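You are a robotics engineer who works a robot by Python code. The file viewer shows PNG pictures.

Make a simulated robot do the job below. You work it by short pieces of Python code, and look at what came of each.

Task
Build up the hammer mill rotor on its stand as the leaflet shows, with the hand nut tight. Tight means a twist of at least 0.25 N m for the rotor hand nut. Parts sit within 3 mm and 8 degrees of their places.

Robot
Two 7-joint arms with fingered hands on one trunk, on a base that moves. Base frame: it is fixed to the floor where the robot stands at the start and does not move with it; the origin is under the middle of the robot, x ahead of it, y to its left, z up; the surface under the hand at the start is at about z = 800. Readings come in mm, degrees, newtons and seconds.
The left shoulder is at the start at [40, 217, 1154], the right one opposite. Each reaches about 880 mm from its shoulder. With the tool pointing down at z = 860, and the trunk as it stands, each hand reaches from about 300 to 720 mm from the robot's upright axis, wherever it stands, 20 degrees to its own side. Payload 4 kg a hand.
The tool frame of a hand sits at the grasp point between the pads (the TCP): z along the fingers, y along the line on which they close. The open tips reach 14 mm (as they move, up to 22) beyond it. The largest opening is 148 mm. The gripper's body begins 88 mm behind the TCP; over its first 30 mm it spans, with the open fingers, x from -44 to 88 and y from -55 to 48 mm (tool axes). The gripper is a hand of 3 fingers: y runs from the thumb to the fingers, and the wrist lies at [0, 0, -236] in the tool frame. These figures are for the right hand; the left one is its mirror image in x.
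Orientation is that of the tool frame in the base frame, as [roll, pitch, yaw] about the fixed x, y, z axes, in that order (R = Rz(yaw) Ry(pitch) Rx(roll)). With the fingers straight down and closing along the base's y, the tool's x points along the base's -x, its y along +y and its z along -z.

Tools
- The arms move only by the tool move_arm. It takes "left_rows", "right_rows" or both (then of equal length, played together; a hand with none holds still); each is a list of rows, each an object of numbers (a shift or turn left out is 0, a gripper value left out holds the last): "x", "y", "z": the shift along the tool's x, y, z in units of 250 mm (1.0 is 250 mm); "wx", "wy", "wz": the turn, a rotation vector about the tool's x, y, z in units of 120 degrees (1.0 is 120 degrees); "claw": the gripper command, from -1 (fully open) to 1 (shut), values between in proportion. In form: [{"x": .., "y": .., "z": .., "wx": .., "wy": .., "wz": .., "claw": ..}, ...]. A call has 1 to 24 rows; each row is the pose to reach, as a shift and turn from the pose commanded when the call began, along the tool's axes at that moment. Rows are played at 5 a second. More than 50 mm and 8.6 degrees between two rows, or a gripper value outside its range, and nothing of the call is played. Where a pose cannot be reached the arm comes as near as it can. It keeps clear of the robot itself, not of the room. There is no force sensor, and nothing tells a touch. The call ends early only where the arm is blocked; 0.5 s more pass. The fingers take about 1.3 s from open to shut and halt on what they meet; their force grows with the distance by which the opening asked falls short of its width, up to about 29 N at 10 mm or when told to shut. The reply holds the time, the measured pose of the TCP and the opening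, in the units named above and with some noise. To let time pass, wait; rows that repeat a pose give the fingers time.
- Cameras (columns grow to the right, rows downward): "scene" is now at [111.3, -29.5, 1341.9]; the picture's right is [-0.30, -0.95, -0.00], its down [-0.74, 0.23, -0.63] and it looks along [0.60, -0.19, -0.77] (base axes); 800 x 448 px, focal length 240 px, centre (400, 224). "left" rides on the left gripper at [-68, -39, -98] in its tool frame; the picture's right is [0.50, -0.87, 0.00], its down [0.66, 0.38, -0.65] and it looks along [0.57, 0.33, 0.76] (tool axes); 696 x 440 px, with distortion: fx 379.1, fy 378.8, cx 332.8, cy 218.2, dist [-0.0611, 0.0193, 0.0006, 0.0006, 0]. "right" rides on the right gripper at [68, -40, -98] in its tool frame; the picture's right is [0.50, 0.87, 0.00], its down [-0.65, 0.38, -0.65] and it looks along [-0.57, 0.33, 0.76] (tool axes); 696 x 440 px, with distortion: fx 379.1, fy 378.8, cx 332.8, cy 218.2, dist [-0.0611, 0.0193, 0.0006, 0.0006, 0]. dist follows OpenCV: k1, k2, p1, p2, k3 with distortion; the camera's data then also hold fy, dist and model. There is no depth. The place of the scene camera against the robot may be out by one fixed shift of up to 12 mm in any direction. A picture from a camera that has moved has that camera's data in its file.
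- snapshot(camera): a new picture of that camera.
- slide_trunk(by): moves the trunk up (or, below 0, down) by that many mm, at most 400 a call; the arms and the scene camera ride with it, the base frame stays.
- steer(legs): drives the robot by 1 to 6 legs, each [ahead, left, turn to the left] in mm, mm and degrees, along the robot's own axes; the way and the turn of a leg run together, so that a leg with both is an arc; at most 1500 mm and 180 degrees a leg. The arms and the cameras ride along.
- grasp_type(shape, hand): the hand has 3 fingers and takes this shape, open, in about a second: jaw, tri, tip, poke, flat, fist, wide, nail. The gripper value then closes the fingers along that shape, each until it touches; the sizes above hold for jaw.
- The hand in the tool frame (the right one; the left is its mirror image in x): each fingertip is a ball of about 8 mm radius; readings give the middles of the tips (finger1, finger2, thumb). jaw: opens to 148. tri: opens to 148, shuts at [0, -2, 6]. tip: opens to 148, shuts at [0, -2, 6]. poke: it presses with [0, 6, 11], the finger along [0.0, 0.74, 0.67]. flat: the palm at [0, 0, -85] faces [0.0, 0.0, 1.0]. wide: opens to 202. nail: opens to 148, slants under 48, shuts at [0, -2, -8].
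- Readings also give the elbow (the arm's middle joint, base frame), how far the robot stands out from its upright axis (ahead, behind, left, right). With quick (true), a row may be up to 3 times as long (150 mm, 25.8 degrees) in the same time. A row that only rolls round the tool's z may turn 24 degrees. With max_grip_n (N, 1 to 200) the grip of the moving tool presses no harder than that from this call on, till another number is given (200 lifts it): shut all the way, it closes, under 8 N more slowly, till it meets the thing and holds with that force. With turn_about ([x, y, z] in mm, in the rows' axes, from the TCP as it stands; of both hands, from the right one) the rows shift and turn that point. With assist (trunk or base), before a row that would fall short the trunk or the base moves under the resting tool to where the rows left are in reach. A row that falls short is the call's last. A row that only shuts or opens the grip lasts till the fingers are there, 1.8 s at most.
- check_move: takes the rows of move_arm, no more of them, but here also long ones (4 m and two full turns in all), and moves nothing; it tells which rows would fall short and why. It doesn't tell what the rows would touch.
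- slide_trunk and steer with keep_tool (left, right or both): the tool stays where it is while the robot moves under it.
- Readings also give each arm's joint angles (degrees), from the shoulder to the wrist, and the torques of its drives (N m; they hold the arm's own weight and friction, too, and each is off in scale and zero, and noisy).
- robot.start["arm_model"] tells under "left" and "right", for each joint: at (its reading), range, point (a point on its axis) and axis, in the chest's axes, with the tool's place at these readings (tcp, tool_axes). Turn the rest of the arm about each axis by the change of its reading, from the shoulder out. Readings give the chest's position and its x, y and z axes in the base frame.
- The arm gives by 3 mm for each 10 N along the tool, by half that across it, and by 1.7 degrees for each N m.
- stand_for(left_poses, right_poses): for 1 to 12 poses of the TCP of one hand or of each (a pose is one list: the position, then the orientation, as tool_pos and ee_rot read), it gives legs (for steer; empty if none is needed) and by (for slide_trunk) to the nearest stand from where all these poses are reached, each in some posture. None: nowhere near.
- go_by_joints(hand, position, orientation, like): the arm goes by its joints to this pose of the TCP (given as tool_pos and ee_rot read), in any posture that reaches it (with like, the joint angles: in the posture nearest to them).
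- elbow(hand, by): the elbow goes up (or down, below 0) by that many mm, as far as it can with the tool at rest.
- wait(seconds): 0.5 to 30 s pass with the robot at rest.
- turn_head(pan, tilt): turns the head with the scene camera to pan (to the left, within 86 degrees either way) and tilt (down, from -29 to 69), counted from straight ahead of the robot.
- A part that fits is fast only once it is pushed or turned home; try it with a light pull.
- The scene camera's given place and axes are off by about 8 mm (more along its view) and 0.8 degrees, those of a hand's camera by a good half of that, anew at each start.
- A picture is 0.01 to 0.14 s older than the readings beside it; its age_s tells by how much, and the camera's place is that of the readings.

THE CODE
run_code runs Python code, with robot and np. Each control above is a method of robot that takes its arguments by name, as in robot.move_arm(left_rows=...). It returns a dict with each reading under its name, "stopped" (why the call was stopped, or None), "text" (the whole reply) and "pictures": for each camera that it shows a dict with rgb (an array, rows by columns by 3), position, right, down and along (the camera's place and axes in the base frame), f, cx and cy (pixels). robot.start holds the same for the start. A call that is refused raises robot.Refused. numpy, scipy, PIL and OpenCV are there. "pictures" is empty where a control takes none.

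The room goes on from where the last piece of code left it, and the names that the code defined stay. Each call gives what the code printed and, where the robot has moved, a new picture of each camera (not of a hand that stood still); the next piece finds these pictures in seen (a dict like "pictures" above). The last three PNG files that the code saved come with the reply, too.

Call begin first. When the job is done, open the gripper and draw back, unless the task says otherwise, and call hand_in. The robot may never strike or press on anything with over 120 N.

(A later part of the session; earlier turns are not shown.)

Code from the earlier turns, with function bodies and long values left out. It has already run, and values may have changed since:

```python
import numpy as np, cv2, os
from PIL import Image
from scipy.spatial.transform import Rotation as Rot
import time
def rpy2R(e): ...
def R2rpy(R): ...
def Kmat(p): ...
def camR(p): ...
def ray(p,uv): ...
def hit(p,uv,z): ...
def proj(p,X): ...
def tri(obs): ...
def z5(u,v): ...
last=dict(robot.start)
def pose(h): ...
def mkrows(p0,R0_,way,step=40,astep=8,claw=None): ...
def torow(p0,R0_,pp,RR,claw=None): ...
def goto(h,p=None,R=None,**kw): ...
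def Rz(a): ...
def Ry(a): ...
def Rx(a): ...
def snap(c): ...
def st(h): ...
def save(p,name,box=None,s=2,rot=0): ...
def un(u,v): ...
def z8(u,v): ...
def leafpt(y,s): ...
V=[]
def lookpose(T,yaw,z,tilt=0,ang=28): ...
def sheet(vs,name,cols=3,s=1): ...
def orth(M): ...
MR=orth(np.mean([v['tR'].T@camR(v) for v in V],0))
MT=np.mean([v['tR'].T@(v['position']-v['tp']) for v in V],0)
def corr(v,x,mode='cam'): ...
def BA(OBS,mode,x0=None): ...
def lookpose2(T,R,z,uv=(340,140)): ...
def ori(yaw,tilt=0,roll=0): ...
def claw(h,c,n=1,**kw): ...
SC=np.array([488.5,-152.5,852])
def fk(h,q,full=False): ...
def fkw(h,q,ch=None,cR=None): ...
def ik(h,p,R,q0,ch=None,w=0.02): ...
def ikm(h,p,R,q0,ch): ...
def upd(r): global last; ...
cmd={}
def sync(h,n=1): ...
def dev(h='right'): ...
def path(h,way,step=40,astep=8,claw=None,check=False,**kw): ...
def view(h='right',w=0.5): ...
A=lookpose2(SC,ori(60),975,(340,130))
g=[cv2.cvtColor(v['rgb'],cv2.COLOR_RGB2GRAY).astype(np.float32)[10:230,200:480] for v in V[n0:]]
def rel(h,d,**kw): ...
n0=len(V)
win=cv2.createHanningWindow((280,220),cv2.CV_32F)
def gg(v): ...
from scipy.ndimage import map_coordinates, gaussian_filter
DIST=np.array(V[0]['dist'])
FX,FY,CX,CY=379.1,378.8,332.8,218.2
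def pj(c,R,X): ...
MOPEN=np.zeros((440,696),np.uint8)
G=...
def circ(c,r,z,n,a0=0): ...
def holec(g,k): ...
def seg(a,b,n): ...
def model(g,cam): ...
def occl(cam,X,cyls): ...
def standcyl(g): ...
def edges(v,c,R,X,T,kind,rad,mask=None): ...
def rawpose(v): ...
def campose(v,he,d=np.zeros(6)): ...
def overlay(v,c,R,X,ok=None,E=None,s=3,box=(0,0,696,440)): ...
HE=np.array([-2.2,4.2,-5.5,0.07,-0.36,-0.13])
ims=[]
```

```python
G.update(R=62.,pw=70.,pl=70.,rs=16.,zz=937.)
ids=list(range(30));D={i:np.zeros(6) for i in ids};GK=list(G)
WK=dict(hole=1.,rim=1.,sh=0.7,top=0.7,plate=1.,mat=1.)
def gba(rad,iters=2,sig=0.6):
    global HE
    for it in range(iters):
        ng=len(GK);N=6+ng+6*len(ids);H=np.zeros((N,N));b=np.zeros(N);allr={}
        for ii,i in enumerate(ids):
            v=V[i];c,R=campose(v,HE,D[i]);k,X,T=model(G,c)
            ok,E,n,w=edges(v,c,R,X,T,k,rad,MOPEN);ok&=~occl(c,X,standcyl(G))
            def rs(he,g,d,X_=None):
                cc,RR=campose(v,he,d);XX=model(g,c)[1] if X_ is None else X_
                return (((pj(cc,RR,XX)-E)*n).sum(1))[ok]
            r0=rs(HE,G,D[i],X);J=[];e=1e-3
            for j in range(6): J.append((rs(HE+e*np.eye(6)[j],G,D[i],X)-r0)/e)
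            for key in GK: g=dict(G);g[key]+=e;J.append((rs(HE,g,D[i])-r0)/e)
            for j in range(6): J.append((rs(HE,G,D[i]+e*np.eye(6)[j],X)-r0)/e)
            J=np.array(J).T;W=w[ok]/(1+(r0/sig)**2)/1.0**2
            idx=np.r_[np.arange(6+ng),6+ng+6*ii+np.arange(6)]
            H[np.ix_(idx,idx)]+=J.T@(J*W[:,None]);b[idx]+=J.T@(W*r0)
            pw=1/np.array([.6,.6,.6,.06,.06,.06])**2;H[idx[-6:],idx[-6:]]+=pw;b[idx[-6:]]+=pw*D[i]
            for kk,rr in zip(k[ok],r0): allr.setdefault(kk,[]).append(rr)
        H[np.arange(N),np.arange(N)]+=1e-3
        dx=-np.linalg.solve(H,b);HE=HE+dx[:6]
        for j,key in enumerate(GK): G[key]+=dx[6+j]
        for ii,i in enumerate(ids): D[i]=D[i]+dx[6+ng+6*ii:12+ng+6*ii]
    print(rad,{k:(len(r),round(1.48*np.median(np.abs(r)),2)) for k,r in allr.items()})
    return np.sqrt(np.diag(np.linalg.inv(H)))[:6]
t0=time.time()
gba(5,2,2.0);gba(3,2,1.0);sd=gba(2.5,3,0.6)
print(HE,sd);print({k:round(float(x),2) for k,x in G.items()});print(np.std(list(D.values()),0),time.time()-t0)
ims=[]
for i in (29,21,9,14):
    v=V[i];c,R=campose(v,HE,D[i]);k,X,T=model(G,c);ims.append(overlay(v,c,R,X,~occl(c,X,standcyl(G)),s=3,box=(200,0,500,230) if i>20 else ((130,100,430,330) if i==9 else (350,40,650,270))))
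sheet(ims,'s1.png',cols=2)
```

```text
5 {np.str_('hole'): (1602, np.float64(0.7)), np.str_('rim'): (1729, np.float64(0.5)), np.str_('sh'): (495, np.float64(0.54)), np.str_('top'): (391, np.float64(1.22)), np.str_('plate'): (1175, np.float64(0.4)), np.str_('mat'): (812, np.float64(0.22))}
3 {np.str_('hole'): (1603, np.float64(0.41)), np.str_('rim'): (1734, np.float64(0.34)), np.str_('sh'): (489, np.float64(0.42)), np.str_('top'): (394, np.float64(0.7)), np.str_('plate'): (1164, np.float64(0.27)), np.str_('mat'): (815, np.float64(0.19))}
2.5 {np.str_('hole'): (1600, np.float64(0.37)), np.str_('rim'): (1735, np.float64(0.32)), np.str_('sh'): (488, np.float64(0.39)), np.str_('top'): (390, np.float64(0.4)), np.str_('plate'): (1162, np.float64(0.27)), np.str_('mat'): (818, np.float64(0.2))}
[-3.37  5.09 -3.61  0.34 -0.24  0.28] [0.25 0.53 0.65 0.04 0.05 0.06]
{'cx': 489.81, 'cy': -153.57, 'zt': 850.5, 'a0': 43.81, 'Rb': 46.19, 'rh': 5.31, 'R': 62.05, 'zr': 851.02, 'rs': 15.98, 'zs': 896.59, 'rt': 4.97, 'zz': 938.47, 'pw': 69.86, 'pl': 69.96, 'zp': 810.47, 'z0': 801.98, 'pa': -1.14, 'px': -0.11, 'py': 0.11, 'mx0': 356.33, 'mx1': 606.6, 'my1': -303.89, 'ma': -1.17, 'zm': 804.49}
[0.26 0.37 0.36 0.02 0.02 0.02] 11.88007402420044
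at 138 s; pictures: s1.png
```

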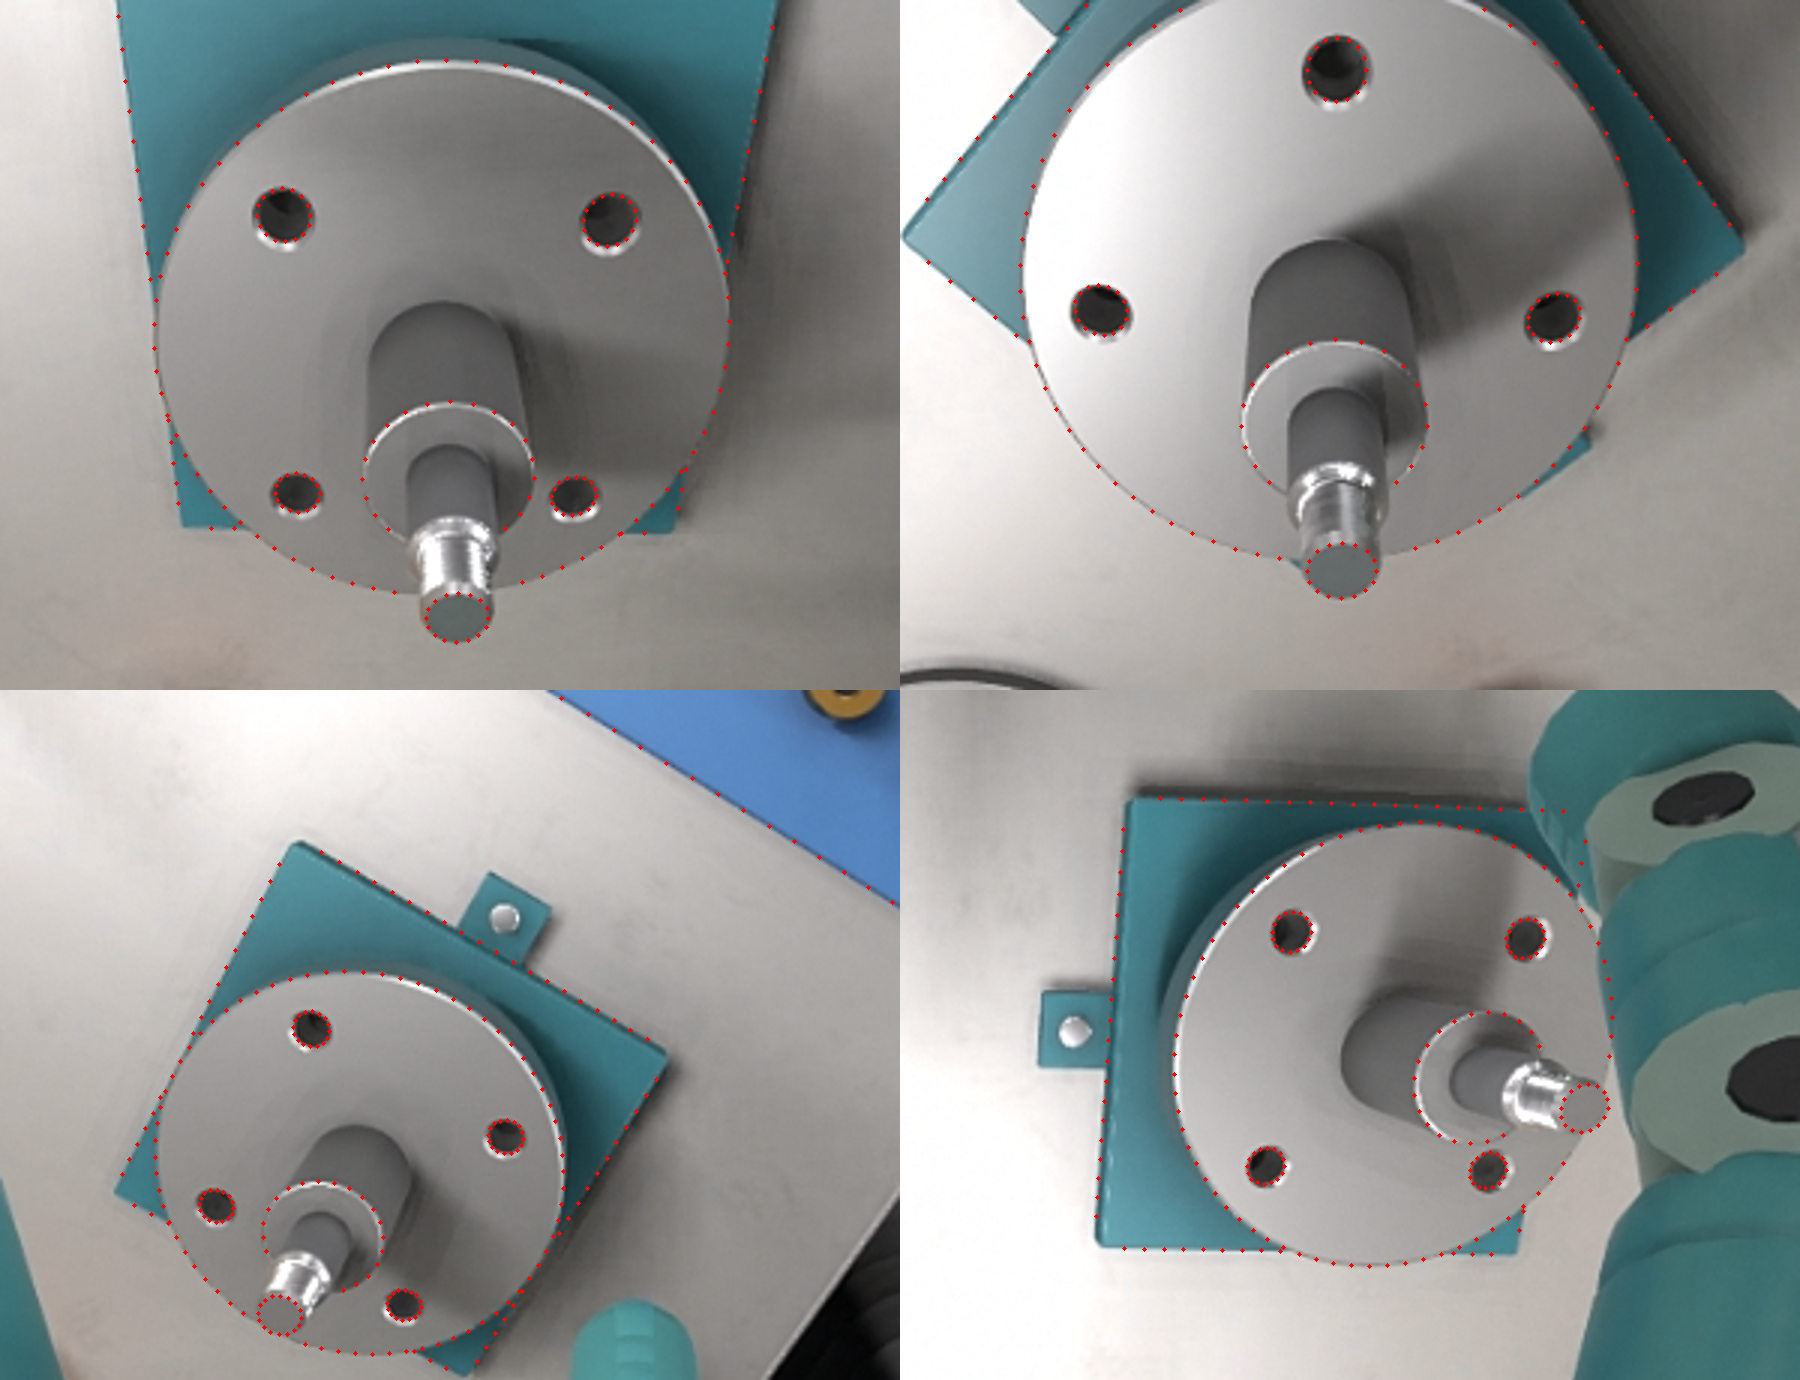

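```python
G0=dict(G)
def cv(v,d=None):
    if d is None: d=D.get(v['id'],np.zeros(6))
    c,R=campose(v,HE,d);q=dict(v);q.update(position=c,right=R[:,0],down=R[:,1],along=R[:,2]);return q
CR=MR@Rot.from_rotvec(np.radians(HE[3:])).as_matrix();CT=MT+MR@HE[:3]
print(CT,CR)
def tcp_of(c,R):
    tR=R@CR.T;return c-tR@CT,tR
n0=len(V)
RK=np.array([412,80,860.])
for yaw,T_,z in [(90,RK,950),(150,RK,950),(30,RK,950)]:
    R=ori(yaw);p=lookpose2(T_,R,z,(340,150))
    if len(V)==n0: path('right',[([470,-100,990],ori(75))])
    goto('right',p,R);v=view();print(v['id'],yaw,p,dev(),v['q'])
sheet([v['rgb'][0:320,120:570] for v in V[n0:]],'s1.png',cols=2,s=2)
```

```text
[  64.94  -41.68 -103.85] [[ 0.49 -0.66 -0.56]
 [ 0.87  0.38  0.32]
 [-0.   -0.65  0.76]]
46 90 [431.9  53.7 950. ] [ 1.7  1.1 -3.  -0.1  0.2  0.1] [  94.     6.2  -92.7   97.9 -119.7  105.5   58.1]
47 150 [444.72  84.08 950.  ] [-0.72 -0.38 -1.1  -0.12  0.19  0.  ] [  98.8    0.8  -98.9   90.4 -111.    97.6   -1.4]
48 30 [399.17  49.62 950.  ] [ 1.63 -0.62 -0.3   0.02  0.36 -0.  ] [  87.4    7.   -85.5  105.3 -129.9  115.9  119.5]
at 149 s; pictures: scene, right, s1.png
```

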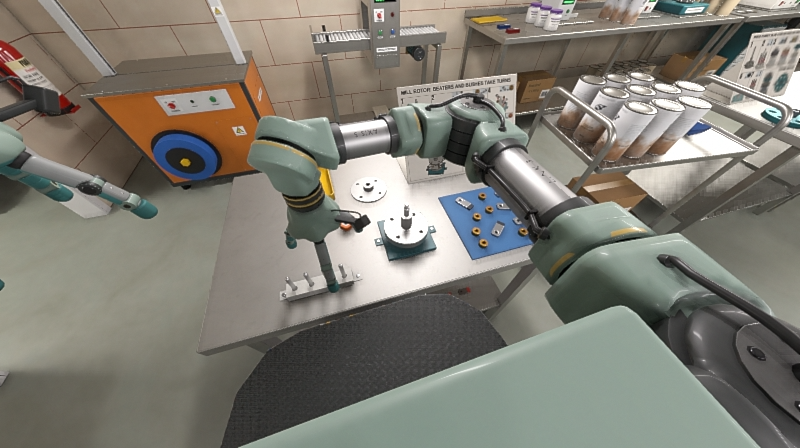

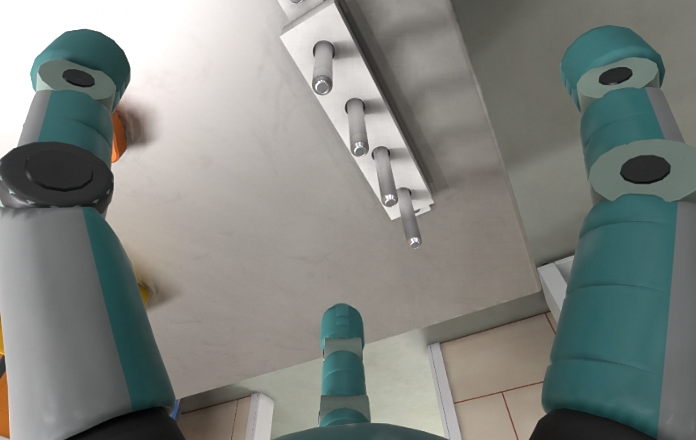

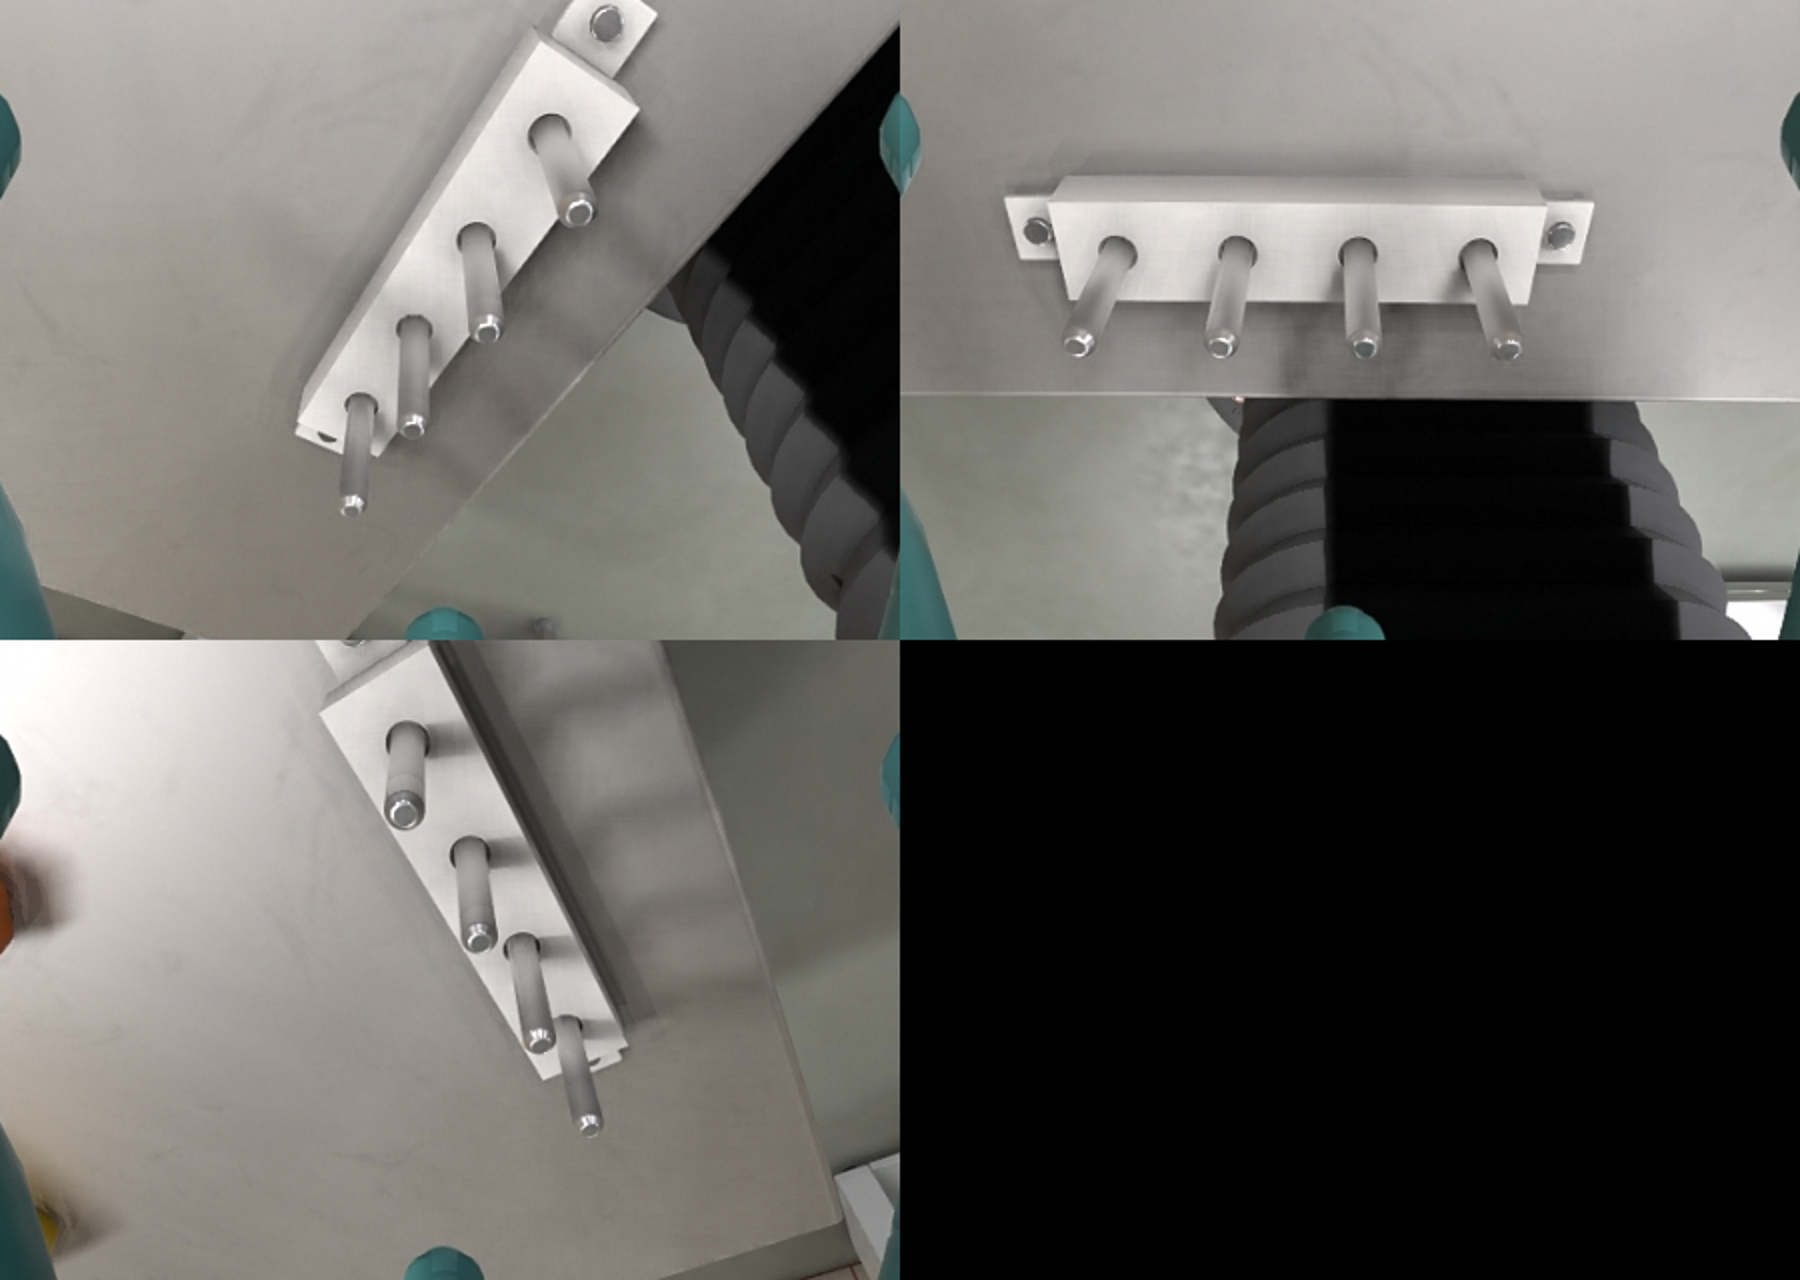

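```python
def sp(x,y): return np.array([(x%900)/2+120-0.25,(y%640)/2-0.25])
a,b,c_=cv(V[46]),cv(V[47]),cv(V[48])
PINS=[]
for pa,pb,pc in [((579,211),(1509,349),(404,813)),((487,329),(1364,348),(480,940)),((413,427),(1220,347),(539,1042)),((351,508),(1077,346),(589,1127))]:
    X,e=tri([(a,sp(*pa)),(b,sp(*pb)),(c_,sp(*pc))]);PINS.append(X);print(X,np.array(e))
print('corner',tri([(a,sp(538,29)),(b,sp(1545,204)),(c_,sp(320,713))]))
print('corner',tri([(a,sp(639,109)),(b,sp(1528,303))]))
zr=tri([(a,sp(538,29)),(b,sp(1545,204)),(c_,sp(320,713))])[0][2]
for u in (1479,1358,1238,1117): print(hit(b,sp(u,254),zr))
print('pin dia',hit(b,sp(1346,330),862)-hit(b,sp(1380,330),862))
goto('right',[400,30,1000],ori(60))
claw('right',0.68);v1=view();print(v1['open'],v1['tips'])
upd(robot.grasp_type(shape='nail',hand='right'));claw('right',0.68);v2=view();print(v2['open'],v2['tips'])
sheet([v1['rgb'][100:330,40:620],v2['rgb'][100:330,40:620]],'s1.png',cols=1,s=3)
```

```text
[403.62  37.18 877.88] [0.92 0.84 0.48]
[404.29  77.15 877.32] [1.31 1.61 0.55]
[405.2  116.76 877.49] [0.84 1.78 1.18]
[406.09 156.65 877.72] [0.95 1.38 0.9 ]
corner (array([421.55,  16.68, 820.11]), [np.float64(3.6745553701315434), np.float64(2.158137117961087), np.float64(1.4968430754213986)])
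corner (array([385.82,  17.81, 823.91]), [np.float64(0.2116396389671907), np.float64(0.17935589055741838)])
[402.49  36.36 820.11]
[402.7   77.11 820.11]
[403.12 117.42 820.11]
[403.76 158.26 820.11]
pin dia [ 0.08 10.07  0.  ]
24.0 [[ 17.2   9.6   6.4]
 [-16.3  10.1   4.8]
 [ -0.5 -19.6   6.5]]
23.4 [[ 16.5   9.8  -8.2]
 [-16.7  10.   -7.5]
 [  0.  -20.1  -8.1]]
at 158 s; pictures: scene, right, s1.png
```

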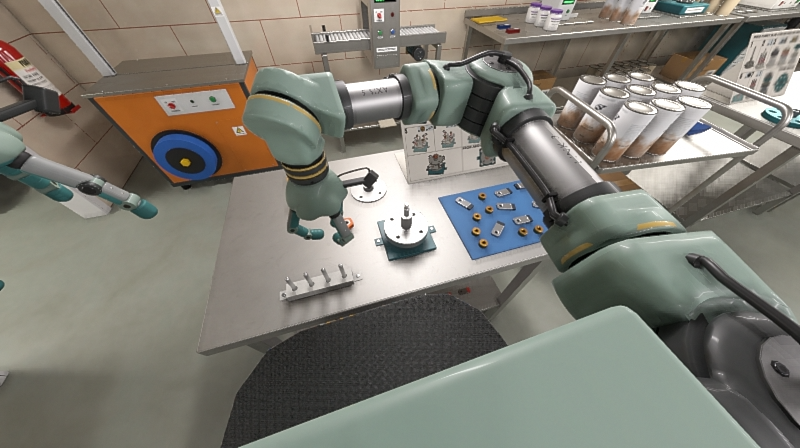

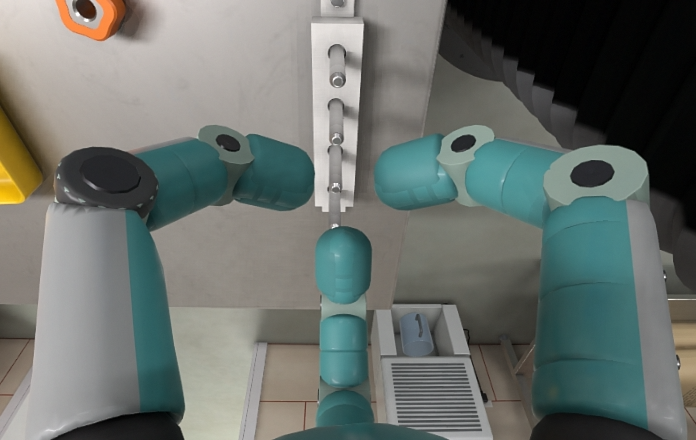

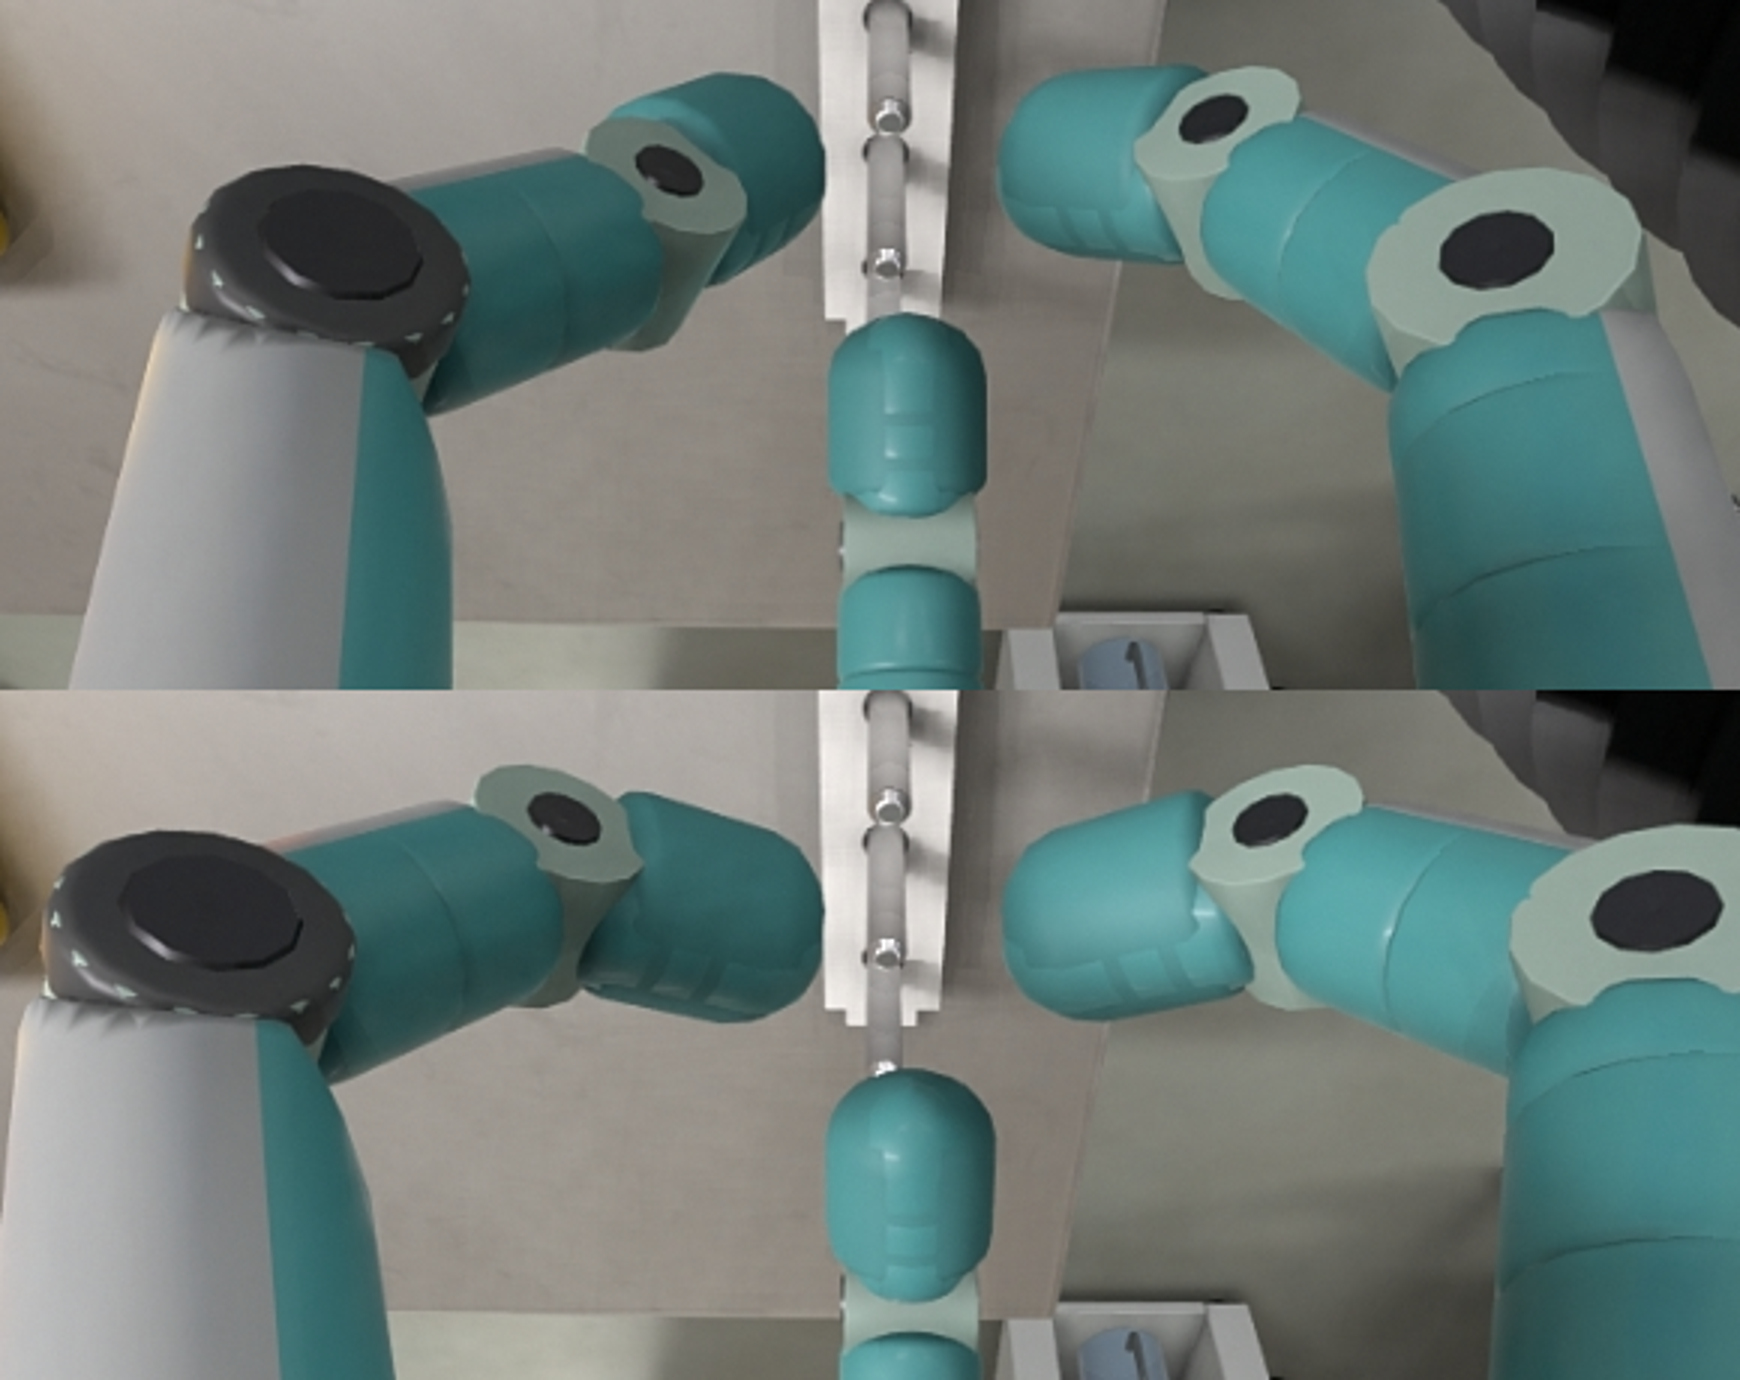

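```python
TC=dict(position=CT,right=CR[:,0],down=CR[:,1],along=CR[:,2],f=FX,fy=FY,cx=CX,cy=CY,dist=DIST)
def fingerpt(uv,az,off):
    e=np.array([np.cos(np.radians(az)),np.sin(np.radians(az)),0]);n=np.array([-e[1],e[0],0]);n*=np.sign(n@CT)
    d=ray(TC,uv);t=(off-n@CT)/(n@d);P=CT+t*d;return round(P@e,1),round(P[2],1)
def s3(x,y): return (x/3+40-0.33,(y%690)/3+100-0.33)
for nm,pts in dict(tip_thumb=(-90,(668,171),(340,243)),tip_f1=(30,(1213,117),(1497,249)),nail_thumb=(-90,(565,818),(210,910)),nail_f1=(30,(1270,818),(1657,910))).items():
    print(nm,fingerpt(s3(*pts[1]),pts[0],9),fingerpt(s3(*pts[2]),pts[0],11))
print(proj(TC,v1['tips']),proj(TC,v2['tips']),proj(TC,[0,0,0]))
def ortho(v,z,x0,x1,y0,y1,s=2):
    # picture with +x up, +y left
    xs=np.arange(x1,x0,-1/s);ys=np.arange(y1,y0,-1/s);XX,YY=np.meshgrid(xs,ys,indexing='ij')
    uv=pj(v['position'],camR(v),np.c_[XX.ravel(),YY.ravel(),np.full(XX.size,z)]).astype(np.float32)
    return cv2.remap(v['rgb'],uv[:,0].reshape(XX.shape),uv[:,1].reshape(XX.shape),cv2.INTER_CUBIC)
upd(robot.grasp_type(shape='tip',hand='right'));claw('right',-1)
n0=len(V)
path('right',[([430,-150,1020],ori(45))])
for yaw,T_,z in [(60,[440,-400,812],900),(150,[460,-420,812],900),(150,[460,-540,812],920),(60,[440,-540,812],900),(-15,[500,-520,812],920),(-15,[500,-400,812],920)]:
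    R=ori(yaw);p=lookpose2(T_,R,z,(340,130))
    if len(V)==n0: path('right',[(p+[0,0,100],R)])
    goto('right',p,R);v=view();print(v['id'],yaw,p,dev(),v['q'])
sheet([v['rgb'][0:320,100:580] for v in V[n0:]],'s1.png',cols=3,s=1.25)
```

```text
tip_thumb (np.float64(31.6), np.float64(-15.5)) (np.float64(51.5), np.float64(-43.3))
tip_f1 (np.float64(36.3), np.float64(-10.3)) (np.float64(49.1), np.float64(-43.0))
nail_thumb (np.float64(41.3), np.float64(-16.1)) (np.float64(58.7), np.float64(-45.8))
nail_f1 (np.float64(40.3), np.float64(-15.9)) (np.float64(57.8), np.float64(-46.0))
[[394.66 156.44]
 [345.08 224.87]
 [293.48 158.71]] [[399.86 183.22]
 [345.15 248.21]
 [288.99 181.89]] [344.51 192.1 ]
51 60 [ 443.88 -419.19  900.  ] [-2.38 -3.01  2.7  -0.04  0.14  0.1 ] [  91.4   69.8  -99.   103.5 -121.8   99.    33.4]
52 150 [ 479.19 -416.12  900.  ] [ 0.81 -0.18  0.3  -0.07  0.27  0.2 ] [  95.4   63.5 -106.5   95.  -116.7   93.7  -57.1]
53 150 [ 489.72 -535.67  920.  ] [ 3.58 -1.33 -1.4  -0.07  0.27  0.1 ] [  97.6   65.9 -107.9   73.8 -113.3   96.5  -82.5]
54 60 [ 443.88 -559.19  900.  ] [ 2.32 -0.41 -1.   -0.11  0.41  0.4 ] [  89.6   74.5  -98.8   81.1 -118.4   97.3    6.7]
55 -15 [ 472.42 -531.87  920.  ] [ 2.18 -0.83  0.2   0.32  0.43  0.3 ] [  87.3   70.1  -91.8   79.7 -122.1  103.3   82. ]
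56 -15 [ 472.42 -411.87  920.  ] [ 3.48  2.07 -0.8   0.05  0.19  0.3 ] [  86.9   64.9  -91.4   97.4 -124.3  103.8  104.8]
at 179 s; pictures: scene, right, s1.png
```

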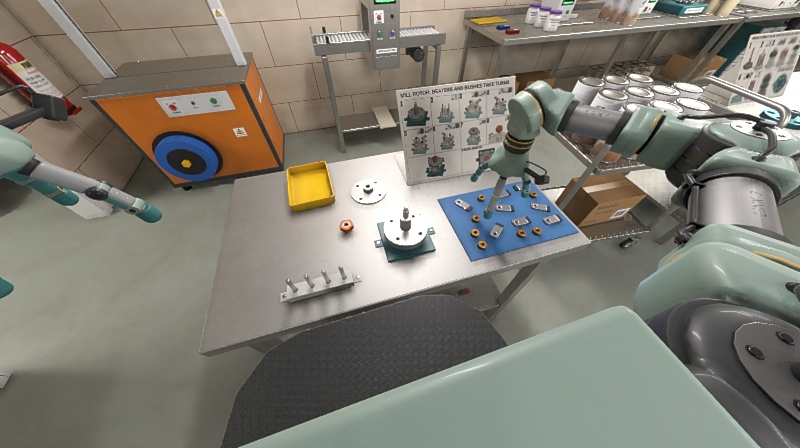

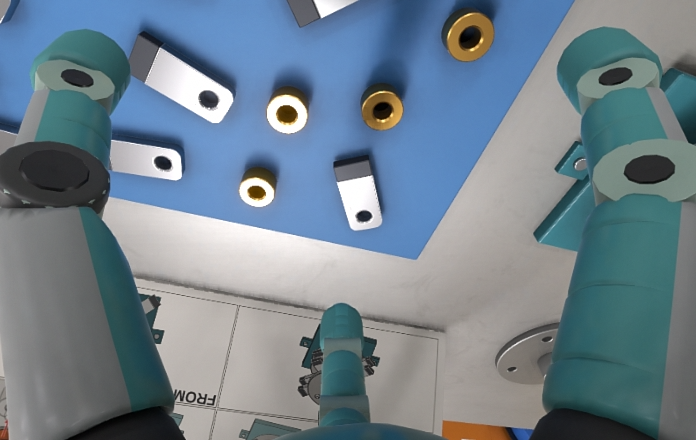

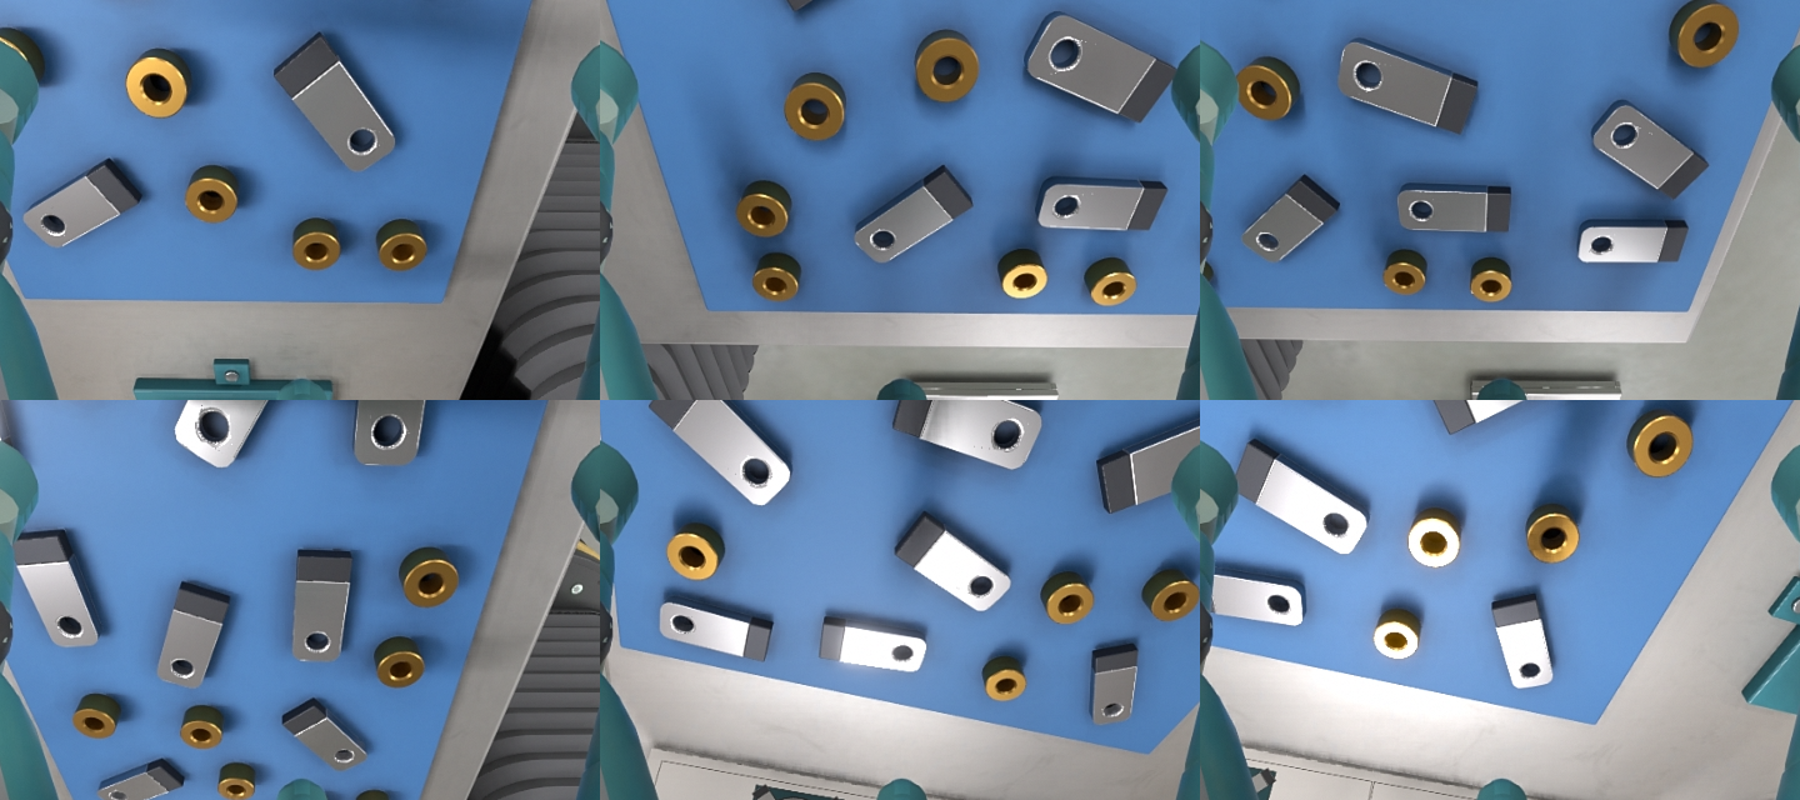

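```python
print(last['robot x, y, heading'],last['chest position'])
def grid(im,x1,y1,s,step=50):
    im=im.copy()
    for x in range(int(x1//step*step),int(x1-im.shape[0]/s),-step):
        r=int((x1-x)*s);cv2.line(im,(0,r),(12,r),(255,0,0),1);cv2.putText(im,str(x),(14,r+4),0,0.45,(255,0,0),1)
    for y in range(int(y1//step*step),int(y1-im.shape[1]/s),-step):
        c=int((y1-y)*s);cv2.line(im,(c,0),(c,12),(255,0,0),1);cv2.putText(im,str(y),(c-18,26),0,0.45,(255,0,0),1)
    return im
sheet([grid(ortho(cv(V[i]),812.5,350,610,-670,-300,2),610,-300,2) for i in (19,53,55,52)],'s1.png',cols=2)
```

```text
[1.3, -0.6, 0.2] [4.1, -0.5, 1188.2]
at 179 s; pictures: s1.png
```

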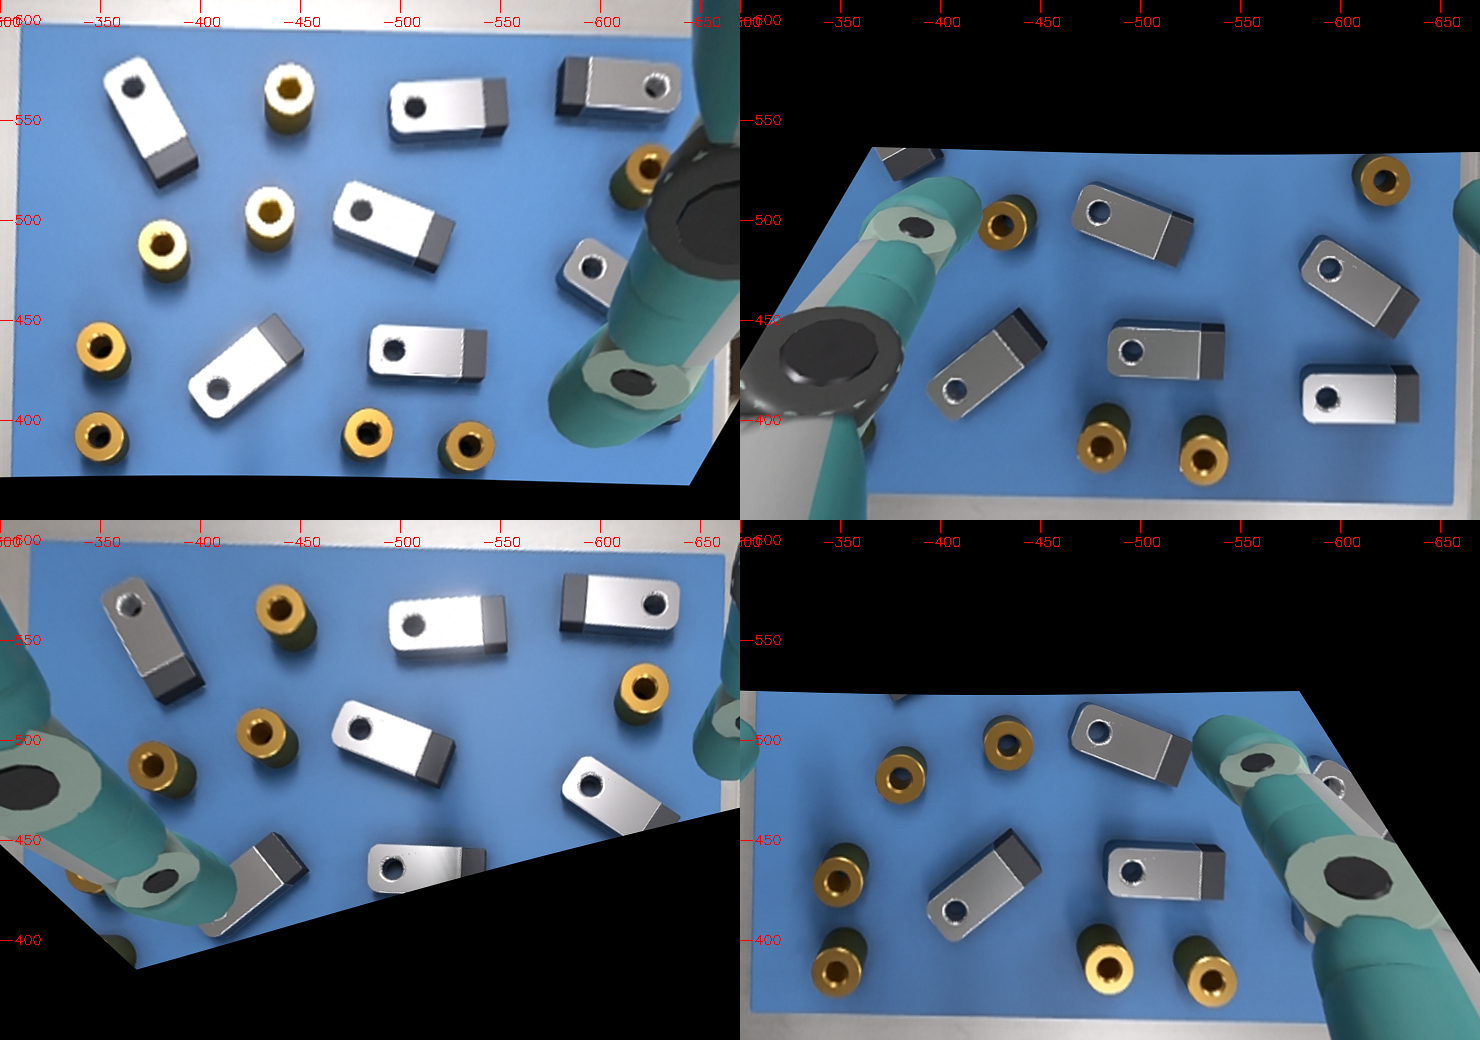

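```python
BE=[]
for h,e in [((567,-365.5),(524,-389)),((557,-507),(558,-553)),((567.5,-627.5),(569,-581.5)),((505,-480),(487.5,-522)),((476.5,-595.5),(451,-633.5)),((416,-408.5),(444.5,-444)),((435.5,-496.5),(434,-542.5)),((411,-593),(411,-639))]:
    BE.append([h[0],h[1],np.degrees(np.arctan2(e[1]-h[1],e[0]-h[0]))])
BE=np.array(BE);BU=np.array([(390.7,-351.3),(434.4,-352.1),(484.3,-382),(500.5,-434.3),(560.5,-443.8),(392,-484),(386,-533),(521,-622)])
Q=dict(bz=812.5,bw=13.,b0=12.,b1=34.,b2=46.,brh=5.5,uz=818.5,ur=12.,urh=5.5)
def beaterpts(q,cam=None):
    # local frame: hole at origin, +x to the dark end, top face at z=0
    L=[];A=lambda x,y:np.array([x,y,0.])
    L.append(('e',)+seg(A(-5,q['bw']),A(q['b1'],q['bw']),10));L.append(('e',)+seg(A(-5,-q['bw']),A(q['b1'],-q['bw']),10))
    L.append(('e',)+seg(A(-q['b0'],-6),A(-q['b0'],6),5));L.append(('e',)+seg(A(q['b1'],-11),A(q['b1'],11),7))
    if cam is not None and cam[0]<q['b2']: L.append(('e',)+seg(A(q['b2'],-11),A(q['b2'],11),7))
    L.append(('h',)+circ((0,0),q['brh'],0,14))
    return np.concatenate([[l[0]]*len(l[1]) for l in L]),np.concatenate([l[1] for l in L]),np.concatenate([l[2] for l in L])
def beaterm(q,b,cam,z=None,b0=None):
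    b0=b if b0 is None else b0
    R=Rz(b[2]);o=np.array([b[0],b[1],q['bz'] if z is None else z]);k,X,T=beaterpts(q,Rz(b0[2]).T@(cam-[b0[0],b0[1],0]));return k,X@R.T+o,T@R.T
def bushm(q,b,cam,z=None,b0=None):
    z=q['uz'] if z is None else z;X1,T1=circ(b,q['ur'],z,24);X2,T2=circ(b,q['urh'],z,12)
    return np.array(['e']*24+['h']*12),np.r_[X1,X2],np.r_[T1,T2]
def partsm(q,be,bu,cam):
    L=[beaterm(q,b,cam,b0=b0) for b,b0 in zip(be,BE)]+[bushm(q,b,cam) for b in bu]
    return [np.concatenate([l[j] for l in L]) for j in range(3)]
pid=[0,1,7,8,12,13,14,15,18,19,51,52,53,54,55,56]
for i in pid: D.setdefault(i,np.zeros(6))
QK=list(Q)
def pba(rad,sig):
    global BE,BU
    x0=np.r_[[Q[k] for k in QK],BE.ravel(),BU.ravel()];ng=len(x0);N=ng+6*len(pid);H=np.eye(N)*1e-3;b=np.zeros(N);rr=[]
    un=lambda x:(dict(zip(QK,x[:9])),x[9:33].reshape(8,3),x[33:].reshape(8,2))
    for ii,i in enumerate(pid):
        v=V[i];c,R=campose(v,HE,D[i])
        def mm(x):
            a=partsm(*un(x),c);g=model(G,c);return [np.concatenate([a[j],g[j]]) for j in range(3)]
        k,X,T=mm(x0);ok,E,n,w=edges(v,c,R,X,T,k,rad,MOPEN);ok&=~occl(c,X,standcyl(G));w=w*np.where(k=='h',0.3,1)
        rs=lambda X_,d:(((pj(*campose(v,HE,d),X_)-E)*n).sum(1))[ok]
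        r0=rs(X,D[i]);e=1e-3
        J=np.array([(rs(mm(x0+e*np.eye(ng)[j])[1],D[i])-r0)/e for j in range(ng)]+[(rs(X,D[i]+e*np.eye(6)[j])-r0)/e for j in range(6)]).T
        W=w[ok]/(1+(r0/sig)**2);idx=np.r_[np.arange(ng),ng+6*ii+np.arange(6)]
        H[np.ix_(idx,idx)]+=J.T@(J*W[:,None]);b[idx]+=J.T@(W*r0);pw=1/np.array([.6,.6,.6,.06,.06,.06])**2;H[idx[-6:],idx[-6:]]+=pw;b[idx[-6:]]+=pw*D[i];rr+=list(r0)
    dx=-np.linalg.solve(H,b);q,BE,BU=un(x0+dx[:ng]);Q.update(q)
    for ii,i in enumerate(pid): D[i]=D[i]+dx[ng+6*ii:ng+6*ii+6]
    print(rad,1.48*np.median(np.abs(rr)))
for rad,sig in [(4,1.5),(3,1),(2.5,.6),(2,.6)]: pba(rad,sig)
print({k:round(float(x),2) for k,x in Q.items()});print(BE);print(BU)
for i in pid[-6:]: print(D[i])
v=V[52];c,R=campose(v,HE,D[52]);Image.fromarray(overlay(v,c,R,partsm(Q,BE,BU,c)[1],s=4,box=(180,0,580,250))).save('s1.png')
```

```text
4 0.7166380052268669
3 0.3217087188363122
2.5 0.3093415834009449
2 0.30661478996277425
{'bz': 813.77, 'bw': 12.22, 'b0': 12.24, 'b1': 34.1, 'b2': 45.82, 'brh': 5.31, 'uz': 819.25, 'ur': 11.84, 'urh': 5.47}
[[ 565.44 -366.21 -151.35]
 [ 555.59 -506.85  -86.3 ]
 [ 565.87 -626.5    85.25]
 [ 504.23 -479.98 -111.21]
 [ 476.02 -594.96 -123.53]
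 [ 415.44 -408.63  -51.29]
 [ 434.71 -496.29  -92.65]
 [ 411.6  -593.34  -90.55]]
[[ 390.27 -351.19]
 [ 433.92 -352.09]
 [ 483.51 -382.1 ]
 [ 499.44 -434.35]
 [ 559.22 -443.86]
 [ 391.98 -482.44]
 [ 385.81 -532.08]
 [ 521.02 -619.85]]
[ 0.35  0.12  0.24 -0.01  0.   -0.03]
[-0.18 -0.95 -0.35 -0.01 -0.01 -0.03]
[-0.05 -0.29  0.19  0.    0.02 -0.  ]
[-1.14 -0.24  0.21  0.01  0.02 -0.02]
[-0.7   0.16 -0.35 -0.    0.02 -0.01]
[-0.42  0.06 -0.44 -0.01  0.03 -0.02]
at 179 s; pictures: s1.png
```

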